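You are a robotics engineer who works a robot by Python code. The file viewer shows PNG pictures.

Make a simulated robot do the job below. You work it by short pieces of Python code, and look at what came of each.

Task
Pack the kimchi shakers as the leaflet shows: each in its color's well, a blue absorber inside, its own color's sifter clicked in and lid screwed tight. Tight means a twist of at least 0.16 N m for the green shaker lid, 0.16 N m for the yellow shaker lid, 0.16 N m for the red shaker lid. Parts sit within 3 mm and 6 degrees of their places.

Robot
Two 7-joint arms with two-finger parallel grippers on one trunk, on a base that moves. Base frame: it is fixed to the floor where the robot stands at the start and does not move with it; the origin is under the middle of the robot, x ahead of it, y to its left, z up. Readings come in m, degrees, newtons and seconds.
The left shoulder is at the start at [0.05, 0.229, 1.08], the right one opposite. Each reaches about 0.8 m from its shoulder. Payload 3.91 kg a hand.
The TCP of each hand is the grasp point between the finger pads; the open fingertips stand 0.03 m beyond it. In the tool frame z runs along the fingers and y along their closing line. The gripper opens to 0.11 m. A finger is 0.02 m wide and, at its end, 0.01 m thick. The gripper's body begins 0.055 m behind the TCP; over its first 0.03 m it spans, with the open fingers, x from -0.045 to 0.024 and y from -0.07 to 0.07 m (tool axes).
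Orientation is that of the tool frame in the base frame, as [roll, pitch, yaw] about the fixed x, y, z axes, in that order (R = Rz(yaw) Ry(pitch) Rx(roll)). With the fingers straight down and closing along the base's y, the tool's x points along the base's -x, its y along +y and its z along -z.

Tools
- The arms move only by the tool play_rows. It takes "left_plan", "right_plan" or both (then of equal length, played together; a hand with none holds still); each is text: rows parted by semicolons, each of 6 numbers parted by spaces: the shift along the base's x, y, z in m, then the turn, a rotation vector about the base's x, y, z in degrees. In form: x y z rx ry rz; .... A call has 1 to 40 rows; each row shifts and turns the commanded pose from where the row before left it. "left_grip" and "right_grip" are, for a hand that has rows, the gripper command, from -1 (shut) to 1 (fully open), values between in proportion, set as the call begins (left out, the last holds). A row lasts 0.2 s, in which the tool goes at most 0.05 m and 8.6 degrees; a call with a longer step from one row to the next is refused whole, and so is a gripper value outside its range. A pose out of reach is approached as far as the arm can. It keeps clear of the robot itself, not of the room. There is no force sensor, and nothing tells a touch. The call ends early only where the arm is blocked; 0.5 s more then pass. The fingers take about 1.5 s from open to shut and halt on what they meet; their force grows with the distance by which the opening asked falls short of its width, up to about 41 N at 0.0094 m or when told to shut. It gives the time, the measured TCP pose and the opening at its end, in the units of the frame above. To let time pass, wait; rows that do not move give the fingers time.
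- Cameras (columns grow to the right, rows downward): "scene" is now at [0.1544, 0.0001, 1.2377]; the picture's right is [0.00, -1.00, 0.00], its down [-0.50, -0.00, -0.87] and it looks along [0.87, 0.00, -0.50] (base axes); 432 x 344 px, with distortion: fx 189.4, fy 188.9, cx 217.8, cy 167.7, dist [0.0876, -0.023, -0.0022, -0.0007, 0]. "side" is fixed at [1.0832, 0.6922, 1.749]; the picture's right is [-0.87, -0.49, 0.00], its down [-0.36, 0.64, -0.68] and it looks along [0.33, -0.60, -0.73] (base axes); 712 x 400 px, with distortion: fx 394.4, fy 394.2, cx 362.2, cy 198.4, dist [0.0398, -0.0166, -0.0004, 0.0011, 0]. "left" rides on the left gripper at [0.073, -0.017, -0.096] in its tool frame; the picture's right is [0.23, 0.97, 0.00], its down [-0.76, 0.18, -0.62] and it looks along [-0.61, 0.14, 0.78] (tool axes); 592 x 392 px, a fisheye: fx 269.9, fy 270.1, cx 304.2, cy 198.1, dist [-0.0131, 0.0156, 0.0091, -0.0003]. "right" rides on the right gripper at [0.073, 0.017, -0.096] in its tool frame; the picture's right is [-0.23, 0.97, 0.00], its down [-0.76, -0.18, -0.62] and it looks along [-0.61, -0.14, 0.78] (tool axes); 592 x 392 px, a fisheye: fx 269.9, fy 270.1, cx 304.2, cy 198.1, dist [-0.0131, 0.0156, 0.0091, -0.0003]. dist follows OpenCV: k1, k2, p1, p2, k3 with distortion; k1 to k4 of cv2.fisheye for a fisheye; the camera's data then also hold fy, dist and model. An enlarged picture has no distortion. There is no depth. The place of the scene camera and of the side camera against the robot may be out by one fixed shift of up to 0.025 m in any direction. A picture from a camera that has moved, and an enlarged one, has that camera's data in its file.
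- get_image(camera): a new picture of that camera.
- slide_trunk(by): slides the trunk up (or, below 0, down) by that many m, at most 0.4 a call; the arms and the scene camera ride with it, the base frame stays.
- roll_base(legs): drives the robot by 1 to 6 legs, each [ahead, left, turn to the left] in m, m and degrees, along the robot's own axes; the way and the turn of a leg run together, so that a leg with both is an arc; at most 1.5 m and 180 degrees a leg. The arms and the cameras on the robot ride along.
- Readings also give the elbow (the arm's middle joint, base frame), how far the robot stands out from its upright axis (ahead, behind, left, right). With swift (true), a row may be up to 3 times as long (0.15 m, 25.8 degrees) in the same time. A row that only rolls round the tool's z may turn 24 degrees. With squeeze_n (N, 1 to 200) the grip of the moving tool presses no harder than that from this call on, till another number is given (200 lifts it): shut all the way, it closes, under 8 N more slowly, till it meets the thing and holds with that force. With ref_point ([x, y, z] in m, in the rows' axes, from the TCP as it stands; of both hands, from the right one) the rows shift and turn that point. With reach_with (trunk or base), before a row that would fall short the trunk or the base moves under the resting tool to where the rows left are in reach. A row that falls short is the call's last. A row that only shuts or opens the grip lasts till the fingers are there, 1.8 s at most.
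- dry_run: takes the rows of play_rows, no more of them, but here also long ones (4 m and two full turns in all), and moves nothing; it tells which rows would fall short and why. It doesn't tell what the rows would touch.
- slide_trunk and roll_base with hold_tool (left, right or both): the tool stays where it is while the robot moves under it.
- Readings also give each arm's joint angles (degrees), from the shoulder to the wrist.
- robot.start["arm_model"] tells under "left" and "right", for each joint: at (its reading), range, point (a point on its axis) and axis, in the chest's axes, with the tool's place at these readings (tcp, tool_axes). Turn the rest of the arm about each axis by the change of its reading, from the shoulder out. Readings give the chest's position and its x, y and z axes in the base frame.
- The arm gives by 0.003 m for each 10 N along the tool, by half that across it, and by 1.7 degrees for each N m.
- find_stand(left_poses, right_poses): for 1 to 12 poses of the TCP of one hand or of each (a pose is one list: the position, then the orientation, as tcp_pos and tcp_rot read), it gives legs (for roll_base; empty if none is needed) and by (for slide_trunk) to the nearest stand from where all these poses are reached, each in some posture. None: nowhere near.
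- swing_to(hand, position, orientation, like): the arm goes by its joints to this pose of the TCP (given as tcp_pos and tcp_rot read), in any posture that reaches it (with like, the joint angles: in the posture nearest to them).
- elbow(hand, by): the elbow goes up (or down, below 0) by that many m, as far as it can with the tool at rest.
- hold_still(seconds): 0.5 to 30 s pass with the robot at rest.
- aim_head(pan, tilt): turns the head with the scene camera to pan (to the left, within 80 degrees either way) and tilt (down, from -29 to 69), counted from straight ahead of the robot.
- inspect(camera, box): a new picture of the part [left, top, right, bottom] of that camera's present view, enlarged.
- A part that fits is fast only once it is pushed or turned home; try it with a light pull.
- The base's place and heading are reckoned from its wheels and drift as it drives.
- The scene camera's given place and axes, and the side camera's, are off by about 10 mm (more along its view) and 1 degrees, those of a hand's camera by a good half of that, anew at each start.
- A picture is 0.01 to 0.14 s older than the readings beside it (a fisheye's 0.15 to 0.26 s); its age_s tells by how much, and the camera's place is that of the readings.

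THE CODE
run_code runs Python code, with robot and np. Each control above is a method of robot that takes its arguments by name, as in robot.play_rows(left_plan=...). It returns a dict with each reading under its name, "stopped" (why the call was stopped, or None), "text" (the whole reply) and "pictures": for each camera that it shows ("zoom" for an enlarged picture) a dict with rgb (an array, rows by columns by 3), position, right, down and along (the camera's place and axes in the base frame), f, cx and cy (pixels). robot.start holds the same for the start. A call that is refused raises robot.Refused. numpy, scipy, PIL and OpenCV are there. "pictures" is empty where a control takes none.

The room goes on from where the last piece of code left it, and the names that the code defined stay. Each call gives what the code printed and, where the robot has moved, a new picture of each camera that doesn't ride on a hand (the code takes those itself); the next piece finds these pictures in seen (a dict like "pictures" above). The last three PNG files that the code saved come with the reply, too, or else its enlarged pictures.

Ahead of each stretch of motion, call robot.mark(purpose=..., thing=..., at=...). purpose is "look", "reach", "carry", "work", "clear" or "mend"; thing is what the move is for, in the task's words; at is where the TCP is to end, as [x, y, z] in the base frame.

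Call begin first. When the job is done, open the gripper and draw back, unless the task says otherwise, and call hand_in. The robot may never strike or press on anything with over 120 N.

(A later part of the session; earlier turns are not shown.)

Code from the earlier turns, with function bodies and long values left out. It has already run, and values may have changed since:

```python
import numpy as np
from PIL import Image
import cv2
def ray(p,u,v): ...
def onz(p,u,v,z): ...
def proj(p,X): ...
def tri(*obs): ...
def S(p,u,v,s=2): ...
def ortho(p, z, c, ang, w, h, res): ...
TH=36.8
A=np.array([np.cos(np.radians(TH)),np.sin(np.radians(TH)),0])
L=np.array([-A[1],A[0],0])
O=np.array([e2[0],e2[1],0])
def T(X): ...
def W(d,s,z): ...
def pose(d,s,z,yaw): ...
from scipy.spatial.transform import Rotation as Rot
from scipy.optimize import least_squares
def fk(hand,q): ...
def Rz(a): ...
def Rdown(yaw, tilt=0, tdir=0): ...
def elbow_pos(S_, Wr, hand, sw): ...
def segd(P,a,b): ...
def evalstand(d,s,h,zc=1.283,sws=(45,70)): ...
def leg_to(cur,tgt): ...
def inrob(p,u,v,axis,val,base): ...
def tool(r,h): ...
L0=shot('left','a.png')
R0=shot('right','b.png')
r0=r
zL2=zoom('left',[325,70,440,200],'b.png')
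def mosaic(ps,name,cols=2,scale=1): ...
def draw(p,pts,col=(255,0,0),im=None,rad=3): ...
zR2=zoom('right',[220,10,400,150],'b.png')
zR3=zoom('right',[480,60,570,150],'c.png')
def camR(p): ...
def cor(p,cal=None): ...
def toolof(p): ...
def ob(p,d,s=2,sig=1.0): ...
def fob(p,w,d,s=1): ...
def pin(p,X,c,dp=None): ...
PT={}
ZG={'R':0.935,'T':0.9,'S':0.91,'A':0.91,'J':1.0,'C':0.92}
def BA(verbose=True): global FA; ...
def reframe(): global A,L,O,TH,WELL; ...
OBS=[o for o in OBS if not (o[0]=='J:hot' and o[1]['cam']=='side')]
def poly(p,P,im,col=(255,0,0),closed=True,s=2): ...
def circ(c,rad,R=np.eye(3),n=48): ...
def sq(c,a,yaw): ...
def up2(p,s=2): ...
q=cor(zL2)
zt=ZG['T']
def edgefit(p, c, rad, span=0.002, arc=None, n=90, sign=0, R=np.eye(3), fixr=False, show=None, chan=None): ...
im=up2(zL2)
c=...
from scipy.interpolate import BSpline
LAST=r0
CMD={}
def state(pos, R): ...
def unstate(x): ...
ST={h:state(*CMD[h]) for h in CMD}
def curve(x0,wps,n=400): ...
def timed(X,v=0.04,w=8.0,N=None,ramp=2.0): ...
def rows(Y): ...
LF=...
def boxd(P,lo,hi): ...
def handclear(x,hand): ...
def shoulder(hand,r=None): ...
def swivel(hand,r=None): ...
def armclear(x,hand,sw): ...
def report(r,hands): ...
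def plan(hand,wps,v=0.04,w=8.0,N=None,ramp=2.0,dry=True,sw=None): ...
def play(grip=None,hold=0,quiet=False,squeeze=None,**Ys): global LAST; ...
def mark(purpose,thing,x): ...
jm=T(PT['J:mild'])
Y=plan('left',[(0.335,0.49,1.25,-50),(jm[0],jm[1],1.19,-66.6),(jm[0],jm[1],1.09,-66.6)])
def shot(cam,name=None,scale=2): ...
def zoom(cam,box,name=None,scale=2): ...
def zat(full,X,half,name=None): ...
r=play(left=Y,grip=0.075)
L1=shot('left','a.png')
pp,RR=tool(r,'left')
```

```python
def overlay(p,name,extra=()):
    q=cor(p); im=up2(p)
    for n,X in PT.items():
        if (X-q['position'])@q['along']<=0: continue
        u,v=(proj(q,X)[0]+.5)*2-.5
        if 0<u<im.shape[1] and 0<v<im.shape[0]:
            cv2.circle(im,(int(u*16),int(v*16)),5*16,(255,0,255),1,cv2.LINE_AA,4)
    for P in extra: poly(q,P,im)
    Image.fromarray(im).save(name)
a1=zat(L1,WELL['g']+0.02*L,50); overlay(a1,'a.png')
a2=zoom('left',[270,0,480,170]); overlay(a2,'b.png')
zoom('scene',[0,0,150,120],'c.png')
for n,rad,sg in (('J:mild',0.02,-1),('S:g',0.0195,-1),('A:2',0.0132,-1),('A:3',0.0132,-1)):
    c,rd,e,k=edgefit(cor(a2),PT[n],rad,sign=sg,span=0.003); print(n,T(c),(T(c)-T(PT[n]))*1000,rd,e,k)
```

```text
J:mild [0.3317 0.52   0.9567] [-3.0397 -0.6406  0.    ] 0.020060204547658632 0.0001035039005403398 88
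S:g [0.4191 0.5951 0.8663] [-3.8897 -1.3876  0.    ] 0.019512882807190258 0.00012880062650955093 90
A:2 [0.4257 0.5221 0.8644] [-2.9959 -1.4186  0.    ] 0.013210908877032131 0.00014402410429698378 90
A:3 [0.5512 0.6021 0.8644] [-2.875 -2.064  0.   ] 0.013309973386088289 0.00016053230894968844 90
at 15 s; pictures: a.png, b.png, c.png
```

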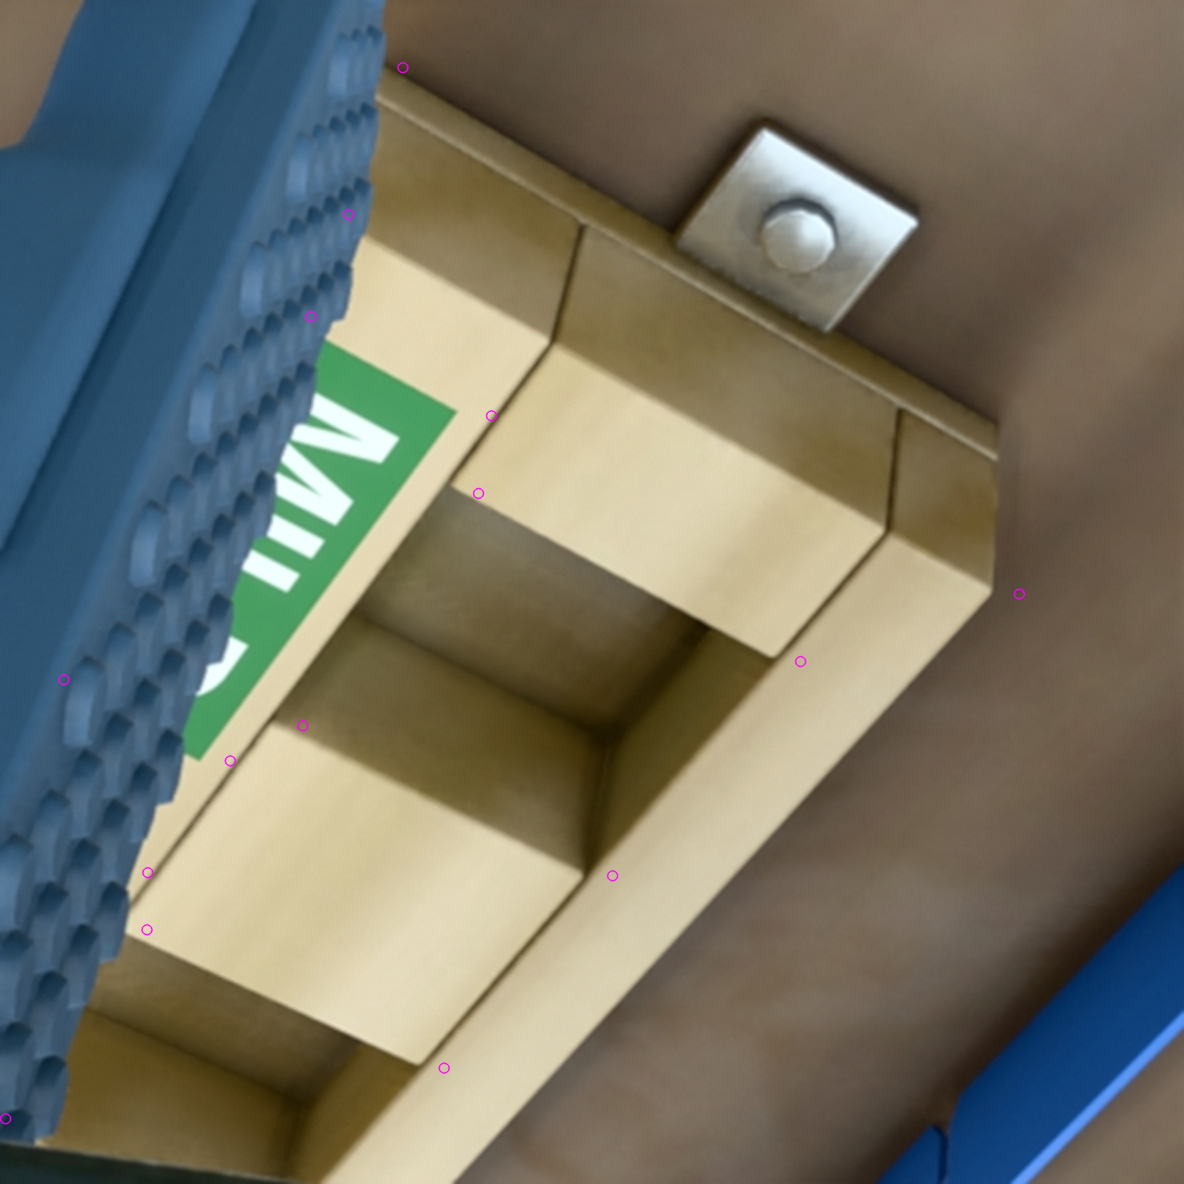

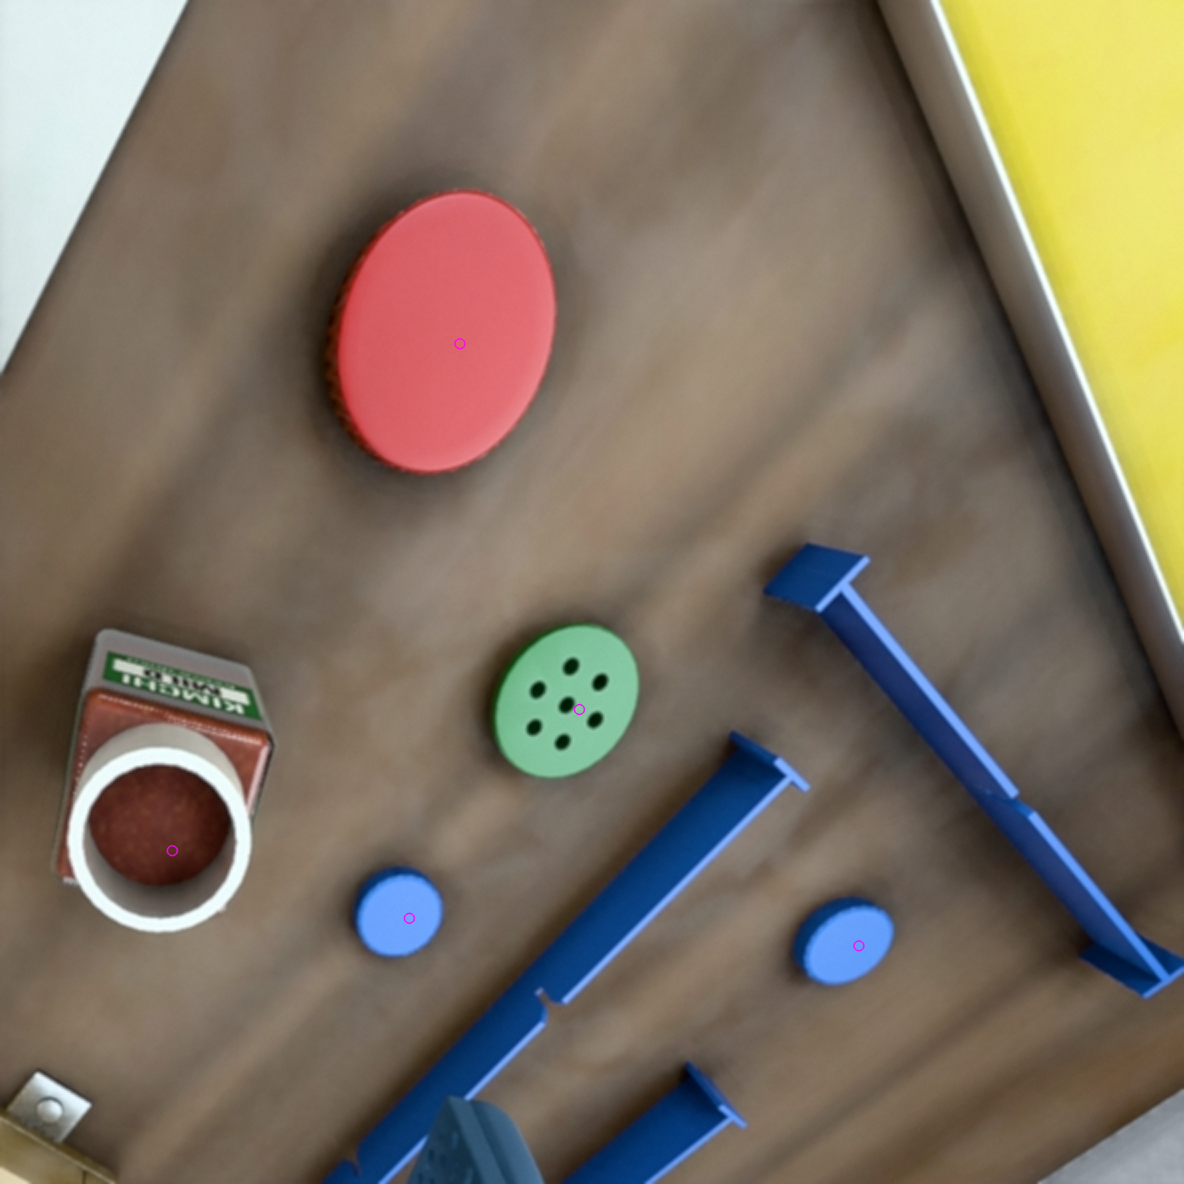

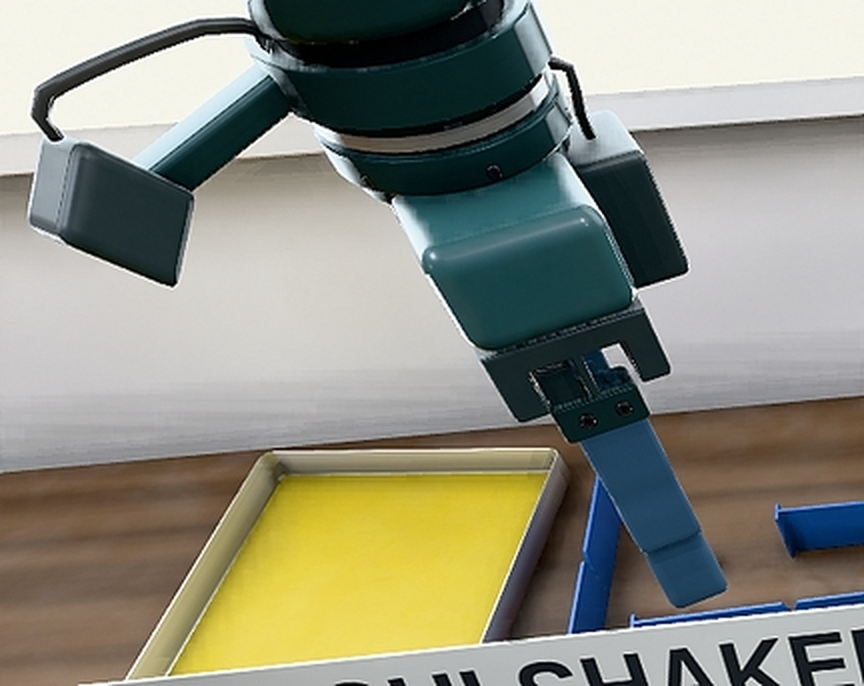

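```python
def obc(p,n,rad,sign=-1,span=0.003,sig=1.0,**kw):
    q=cor(p); c,rd,e,k=edgefit(q,PT[n],rad,sign=sign,span=span,**kw); u,v=proj(q,c)[0]
    OBS[:]=[o for o in OBS if not (o[0]==n and o[1] is p)]
    OBS.append((n,p,u,v,sig)); print(n,p['cam'],'r %.4f e %.5f n %d'%(rd,e,k),np.round((T(c)-T(PT[n]))*1000,1)); return c
ob(a1,{'R:lgBL':(456,411),'R:lgBR':(199,760),'R:gFL':(452,487),'R:gBL':(773,658),'R:gFR':(273,720),'R:gBR':(584,875),'R:yFL':(125,932),'R:yBL':(421,1066),'R:BL':(991,590)},sig=2)
for p in (a2,zL2):
    obc(p,'J:mild',0.02); obc(p,'A:2',0.0132); obc(p,'C:r',0.024,chan=(1,0,0))
obc(a2,'A:3',0.0132); ob(a2,{'S:g':(567,705)})
obc(zR3,'J:mild',0.02); obc(zR3,'A:2',0.0132); obc(zR3,'A:3',0.0132); obc(zR2,'J:hot',0.02); obc(zR2,'C:y',0.024)
BA(); 
for n in PT:
    if n[0]!='R': print(n,T(PT[n]))
WELL={c:np.mean([PT['R:'+c+k] for k in ('FL','FR','BL','BR')],0) for c in 'gyr'}; print({c:T(WELL[c]) for c in WELL})
```

```text
J:mild left r 0.0201 e 0.00010 n 88 [-3.  -0.6  0. ]
A:2 left r 0.0132 e 0.00014 n 90 [-3.  -1.4  0. ]
C:r left r 0.0243 e 0.00012 n 90 [-2.9 -1.6  0. ]
J:mild left r 0.0200 e 0.00008 n 89 [ 0.1 -0.1  0. ]
A:2 left r 0.0132 e 0.00015 n 90 [ 0.2 -0.1  0. ]
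C:r left r 0.0243 e 0.00013 n 90 [ 0.5 -0.2  0. ]
A:3 left r 0.0133 e 0.00016 n 90 [-2.9 -2.1  0. ]
J:mild right r 0.0201 e 0.00009 n 90 [ 0.9 -0.1  0. ]
A:2 right r 0.0132 e 0.00017 n 88 [1.4 0.5 0. ]
A:3 right r 0.0132 e 0.00023 n 87 [1.8 0.3 0. ]
J:hot right r 0.0201 e 0.00016 n 89 [ 1.2 -0.3  0. ]
C:y right r 0.0246 e 0.00017 n 90 [ 0.8 -0.5  0. ]
left [-1.4053 -1.9156 -3.685 ] [0.4094 0.1018 0.3514] sd [0.4 0.5 0.4] [0.14 0.12 0.08]
right [ 1.141  -1.6564  5.9748] [ 0.0582 -0.3576  0.0647] sd [0.3 0.4 0.4] [0.15 0.11 0.08]
side [-2.9379 19.2443 10.7314] [-0.6025 -0.5654 -1.7631] sd [3.  2.6 4.2] [0.12 0.15 0.11]
finger [0.0096 0.03  ] {'A': (np.float64(0.8659), np.float64(0.0014)), 'C': (np.float64(0.8782), np.float64(0.0015)), 'J': (np.float64(0.9572), np.float64(0.001)), 'R': (np.float64(0.8926), np.float64(0.0012)), 'S': (np.float64(0.8677), np.float64(0.0014)), 'T': (np.float64(0.8592), np.float64(0.0014))}
rms 0.620654356914161 finger res [ 0.   0.2  0.1 -0.9  0.2  0.2 -0.6  0.2 -0.2 -0.5  0.1  0.1  0.1  0.3
  0.   0.3]
left [0.45 0.27 0.11] [ 0.01 -0.03  0.  ]
left [-0.19 -0.26  0.19] [-0.02  0.01  0.04]
right [-0.22 -0.01 -0.31] [-0.02  0.02  0.02]
A:1 [0.1007 0.8341 0.8659]
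A:2 [0.4249 0.5232 0.8659]
A:3 [0.5497 0.603  0.8659]
C:g [0.0826 1.0012 0.8782]
C:r [0.3328 0.6294 0.8782]
C:y [0.1767 0.0721 0.8782]
J:hot [0.1636 0.1625 0.9572]
J:med [0.1258 0.7519 0.9572]
J:mild [0.3321 0.5204 0.9572]
S:g [0.4188 0.5959 0.8677]
S:r [0.258  0.087  0.8677]
S:y [0.085  0.0729 0.8677]
T:FL [0.3206 0.3822 0.8592]
T:corner [-0.0022  0.0011  0.8592]
T:leafBL [0.2514 0.6396 0.8592]
T:leafBR [0.2525 0.2213 0.8592]
leafTR [0.2128 0.2207 1.1223]
{'g': array([0.3754, 0.3321, 0.8926]), 'y': array([0.3756, 0.2373, 0.8926]), 'r': array([0.3753, 0.1427, 0.8926])}
at 15 s; pictures: none, as the robot has not moved
```

```python
zt=ZG['T']
def jarlines(n,yaw,a=0.022): 
    c=PT[n].copy(); return [sq([c[0],c[1],c[2]-0.098],a,TH+yaw),sq([c[0],c[1],c[2]-0.022],a,TH+yaw),circ(c,0.02)]
a3=zat(L1,PT['J:mild']-[0,0,0.04],45); overlay(a3,'a.png',jarlines('J:mild',23.4))
jm=T(PT['J:mild'])
Y=plan('left',[(jm[0],jm[1],1.04,-66.6),(jm[0],jm[1],1.0,-66.6),(jm[0],jm[1],0.932,-66.6)],v=0.03)
print([armclear(Y[-1],'left',s) for s in (50,60,70,80,90,110)])
```

```text
plan left 8 rows; hand-leaflet 0.031 arm axis-leaflet 0.058 every row is in reach
[np.float64(0.10634566624806124), np.float64(0.10092139303126373), np.float64(0.09147496524466274), np.float64(0.07608777109323209), np.float64(0.05812721683054262), np.float64(0.025444689830541233)]
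at 15 s; pictures: scene, side, a.png
```

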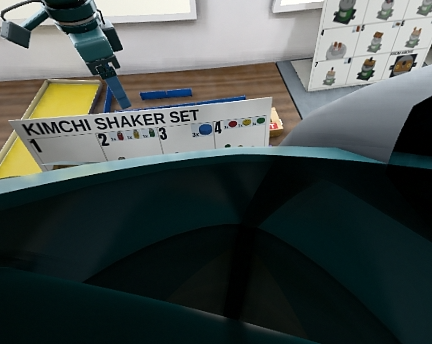

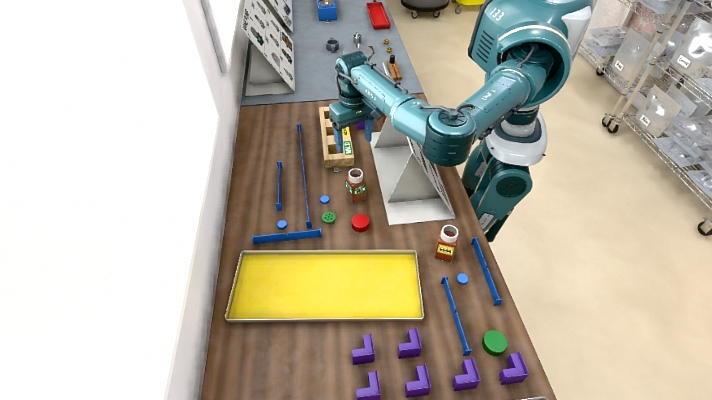

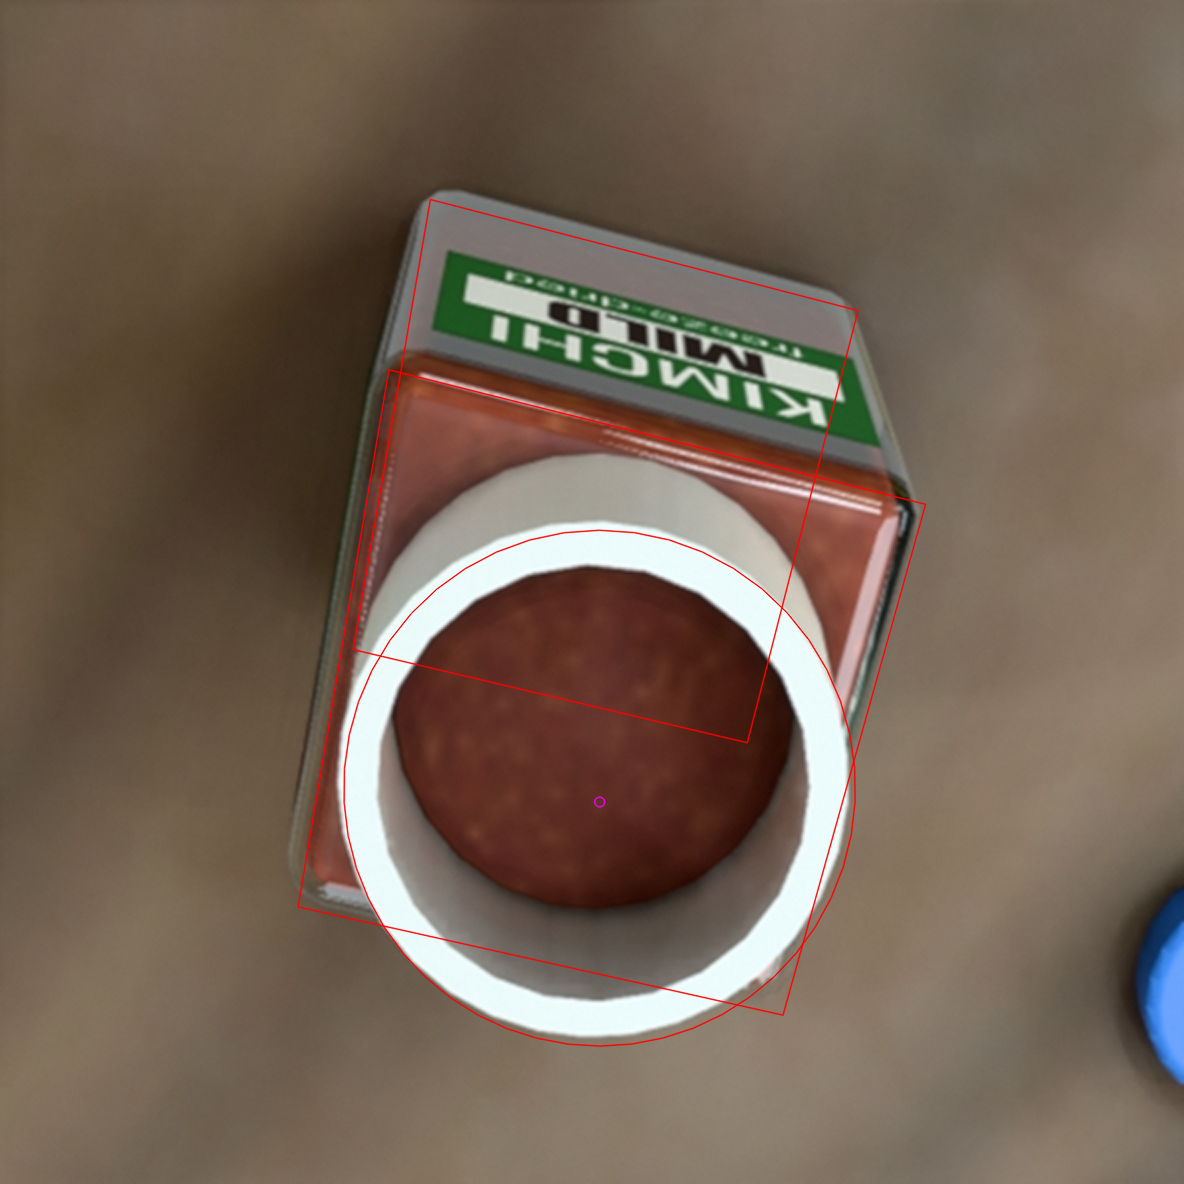

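```python
r=robot.elbow(hand='left',by=0.12); LAST=r; report(r,['left'])
Y=plan('left',[(jm[0],jm[1],1.04,-66.3),(jm[0],jm[1],0.995,-66.3)],v=0.035)
r=play(left=Y)
L2=shot('left'); print(state(*toolof(L2)))
b1=zat(L2,PT['J:mild']-[0,0,0.02],75); overlay(b1,'a.png',jarlines('J:mild',23.7,0.0225))
obc(b1,'J:mild',0.02)
b2=zat(L2,PT['A:2']*.5+PT['S:g']*.5,70); overlay(b2,'b.png')
```

```text
left t 17.0 at [  0.3342   0.518    1.0905 -66.4391  -0.04     0.0917] err [-0.5 -2.7  0.5] [ 0.16 -0.04  0.09] w 0.0751 
   q [132.9, 53.5, -145.3, 111.1, 107.6, -65.4, -4.4] swivel 60 elbow [0.189 0.749 1.4  ] axis-leaflet 0.197 chest z 1.281 stopped: None
plan left 5 rows; hand-leaflet 0.030 arm axis-leaflet 0.131 every row is in reach
left t 18.4 at [  0.333    0.5201   0.9947 -66.4391  -0.04     0.0917] err [ 0.9 -0.3 -0.3] [-0.14 -0.04  0.09] w 0.0751 
   q [108.1, 58.3, -130.7, 108.7, 91.4, -63.3, 0.5] swivel 68 elbow [0.209 0.76  1.318] axis-leaflet 0.128 chest z 1.2773 stopped: None
[  0.3324   0.5215   0.9938 -66.4195  -0.0198   0.0965]
J:mild left r 0.0190 e 0.00038 n 48 [-0.1 -0.8  0. ]
at 18 s; pictures: scene, side, a.png, b.png
```

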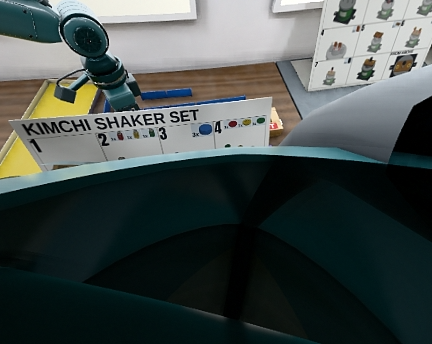

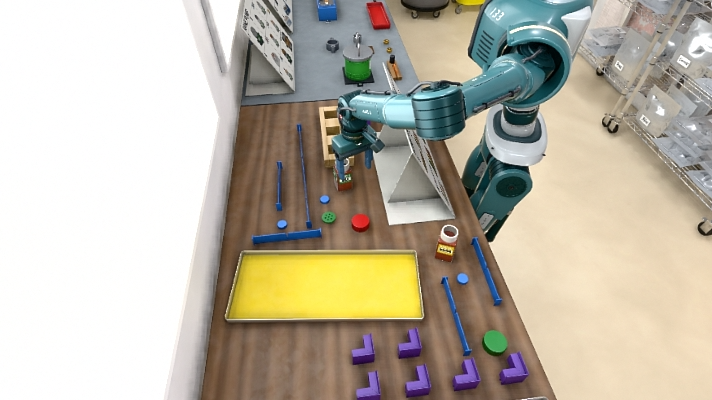

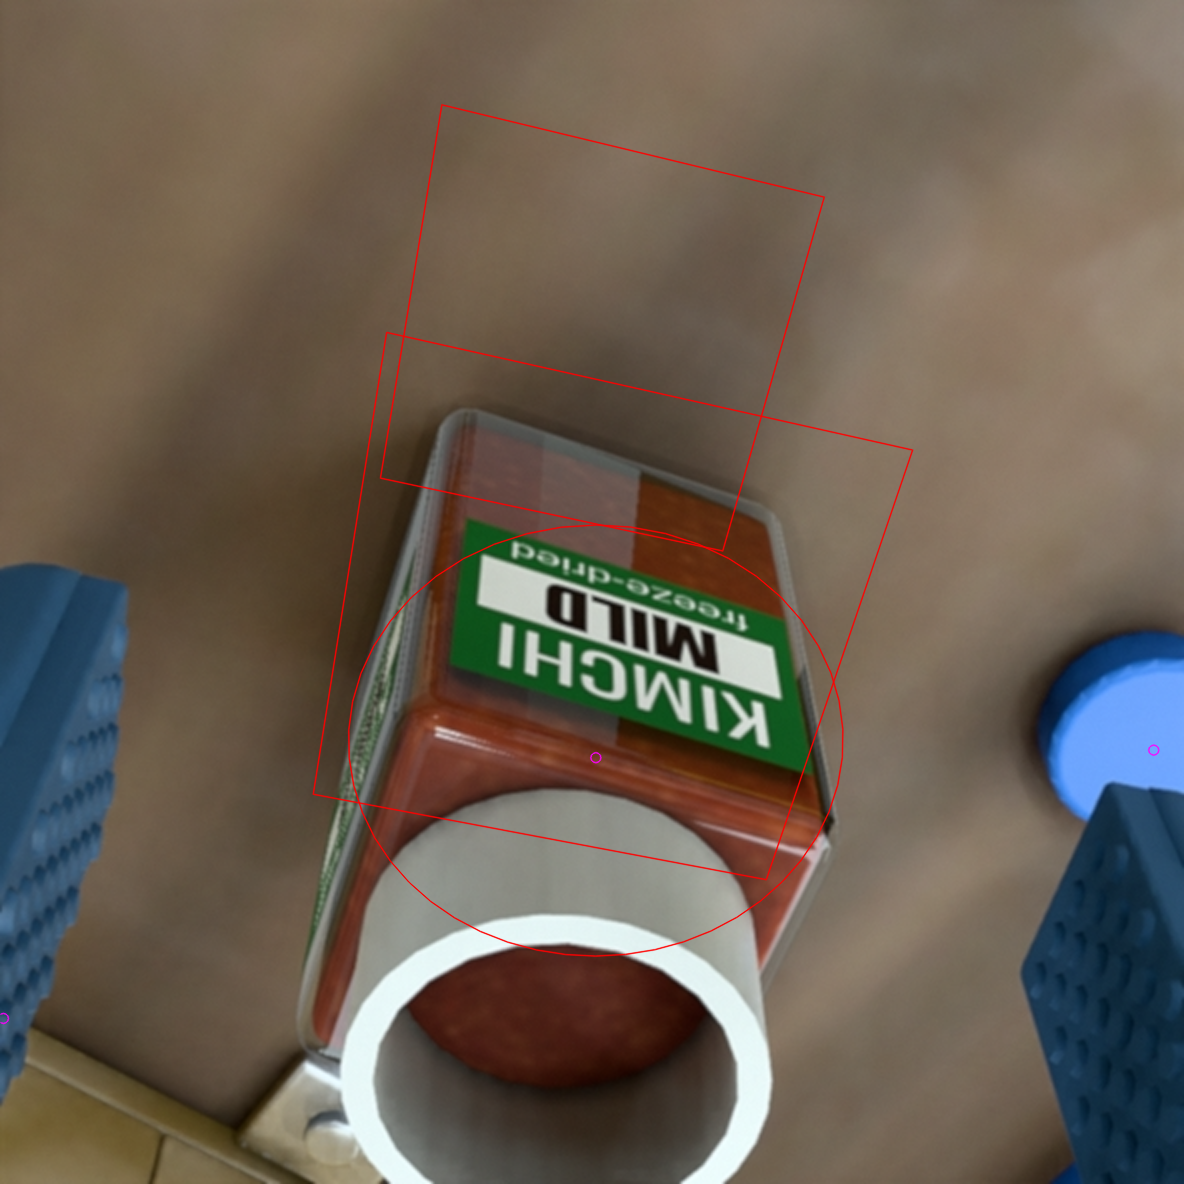

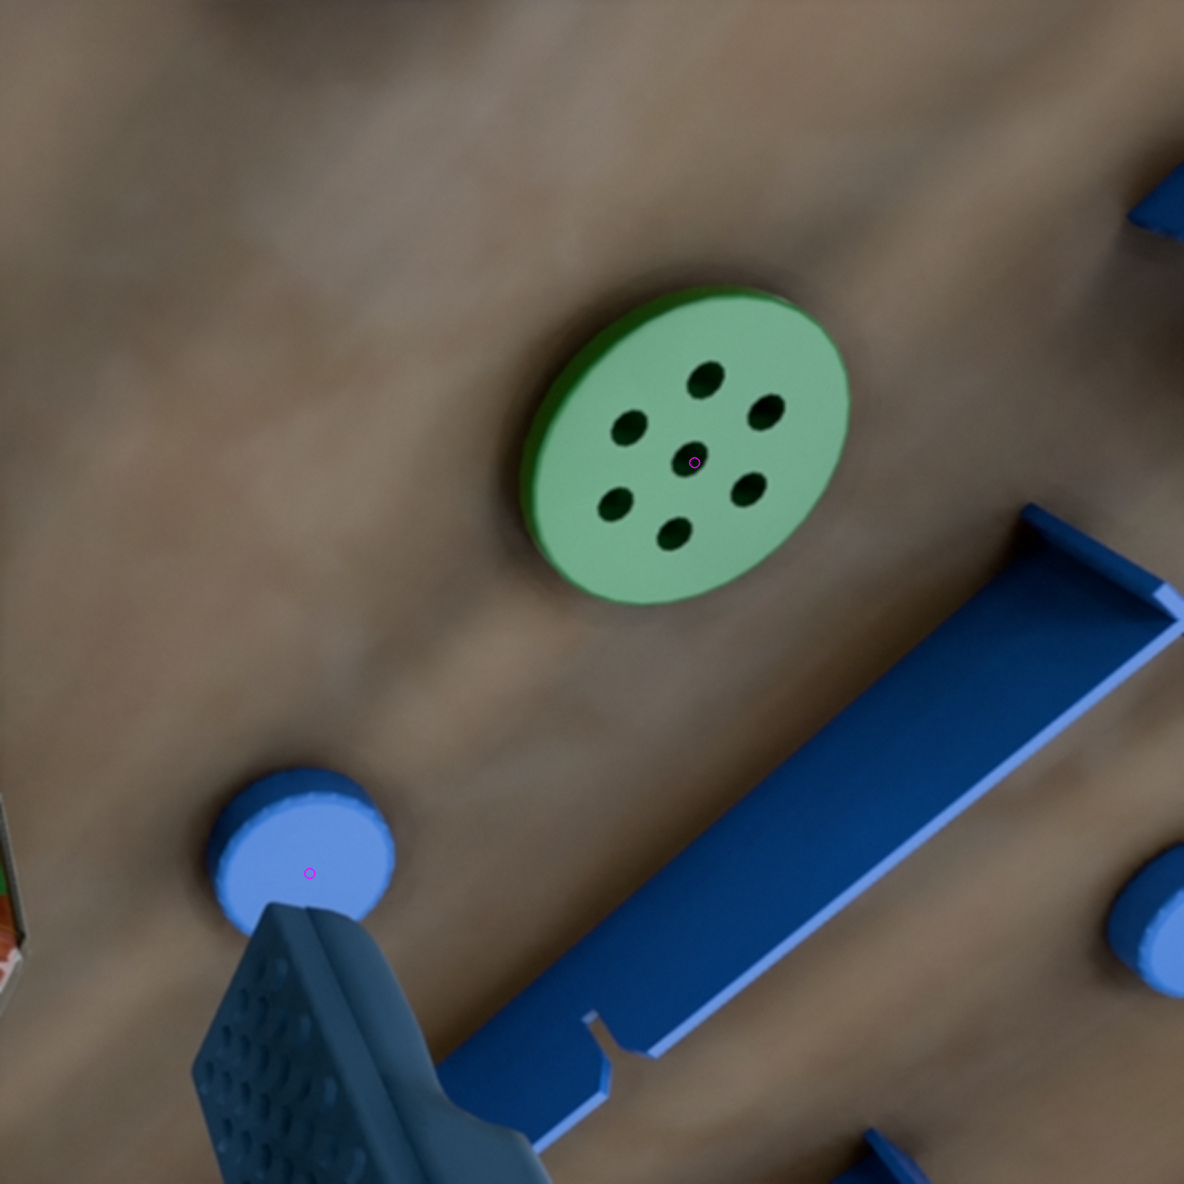

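```python
OBS[:]=[o for o in OBS if not (o[0]=='J:mild' and o[1] is b1)]
OBS[:]=[(('J:mild0',)+o[1:]) if o[0]=='J:mild' else o for o in OBS]; PT['J:mild0']=PT['J:mild'].copy()
PT['J:mild']=onz(*S(cor(b1),557,1090),ZG['J']); print(T(PT['J:mild']))
b3=zat(L2,PT['J:mild']-[0,0,0.02],85)
obc(b3,'J:mild',0.02); PT['J:mild']=edgefit(cor(b3),PT['J:mild'],0.02,sign=-1)[0]
q=cor(b1); c=[T(onz(*S(q,u,v),ZG['J']-0.03)) for u,v in ((450,664),(813,778))]; yw=np.degrees(np.arctan2(c[1][1]-c[0][1],c[1][0]-c[0][0])); print(T(PT['J:mild']),yw)
overlay(b3,'a.png',jarlines('J:mild',yw,0.0225))
s1=zoom('side',[295,100,405,240]); overlay(s1,'b.png',jarlines('J:mild',yw,0.0225))
shot('right','c.png')
```

```text
[0.3504 0.4898 0.9572]
J:mild left r 0.0199 e 0.00005 n 88 [-0.1 -0.1  0. ]
[0.3502 0.4897 0.9572] 16.825300153685525
at 18 s; pictures: a.png, b.png, c.png
```

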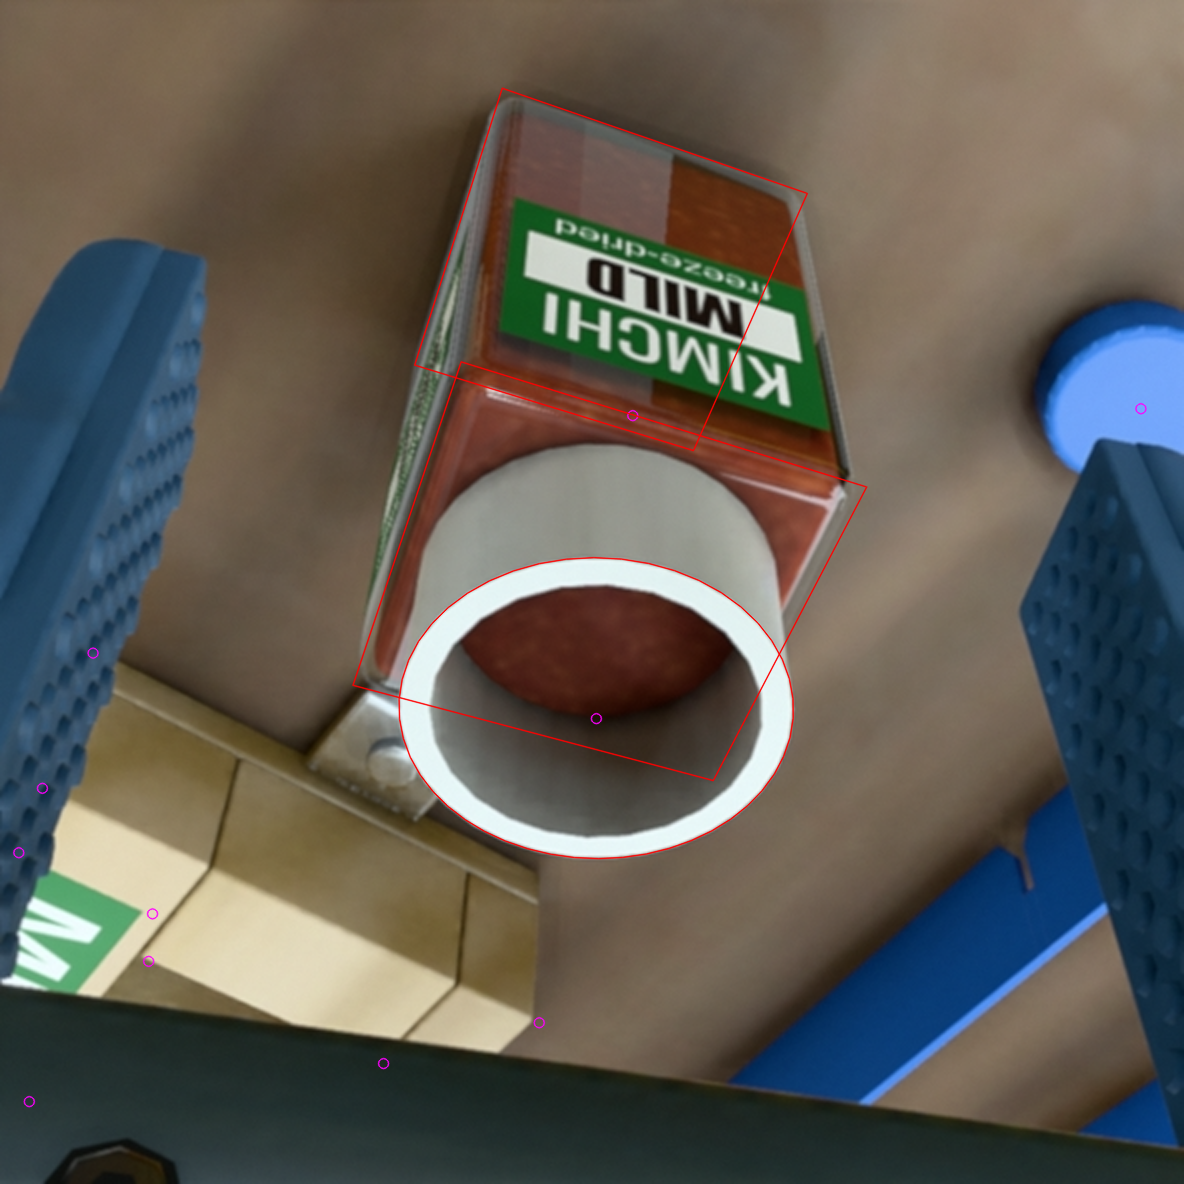

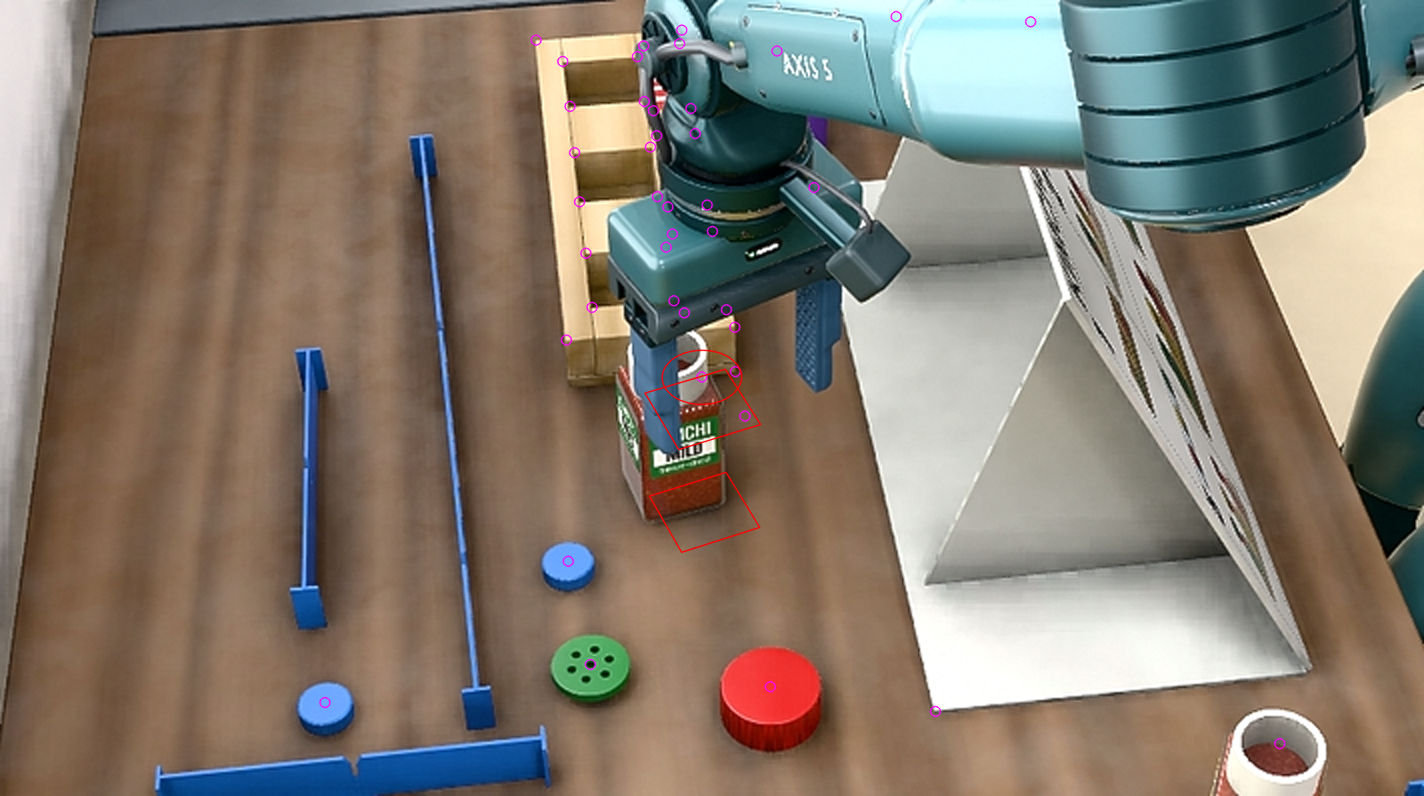

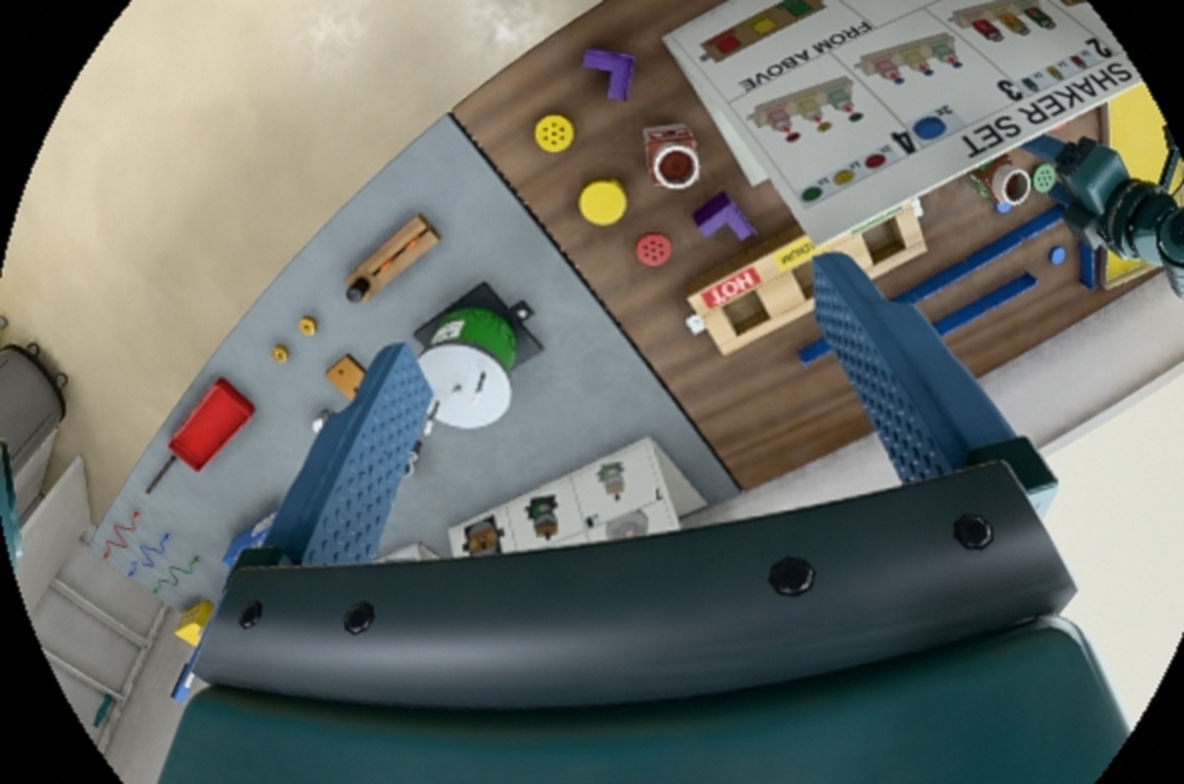

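```python
r=robot.hold_still(seconds=1.0); LAST=r; report(r,['left'])
L2=shot('left','c.png'); print(L2['age_s'],state(*toolof(L2)))
s1=zoom('side',[295,100,405,240]); overlay(s1,'b.png',jarlines('J:mild',yw,0.0225))
b3=zat(L2,PT['J:mild']-[0,0,0.02],85); overlay(b3,'a.png')
```

```text
left t 19.4 at [  0.3328   0.5201   0.995  -66.4391  -0.04     0.0917] err [ 0.7 -0.3  0. ] [-0.14 -0.04  0.09] w 0.0751 
   q [108.1, 58.3, -130.7, 108.7, 91.4, -63.3, 0.4] swivel 66 elbow [0.211 0.762 1.32 ] axis-leaflet 0.129 chest z 1.2773 stopped: None
0.183 [  0.3323   0.5215   0.9941 -66.4378  -0.047    0.0749]
at 19 s; pictures: scene, side, c.png, b.png, a.png
```

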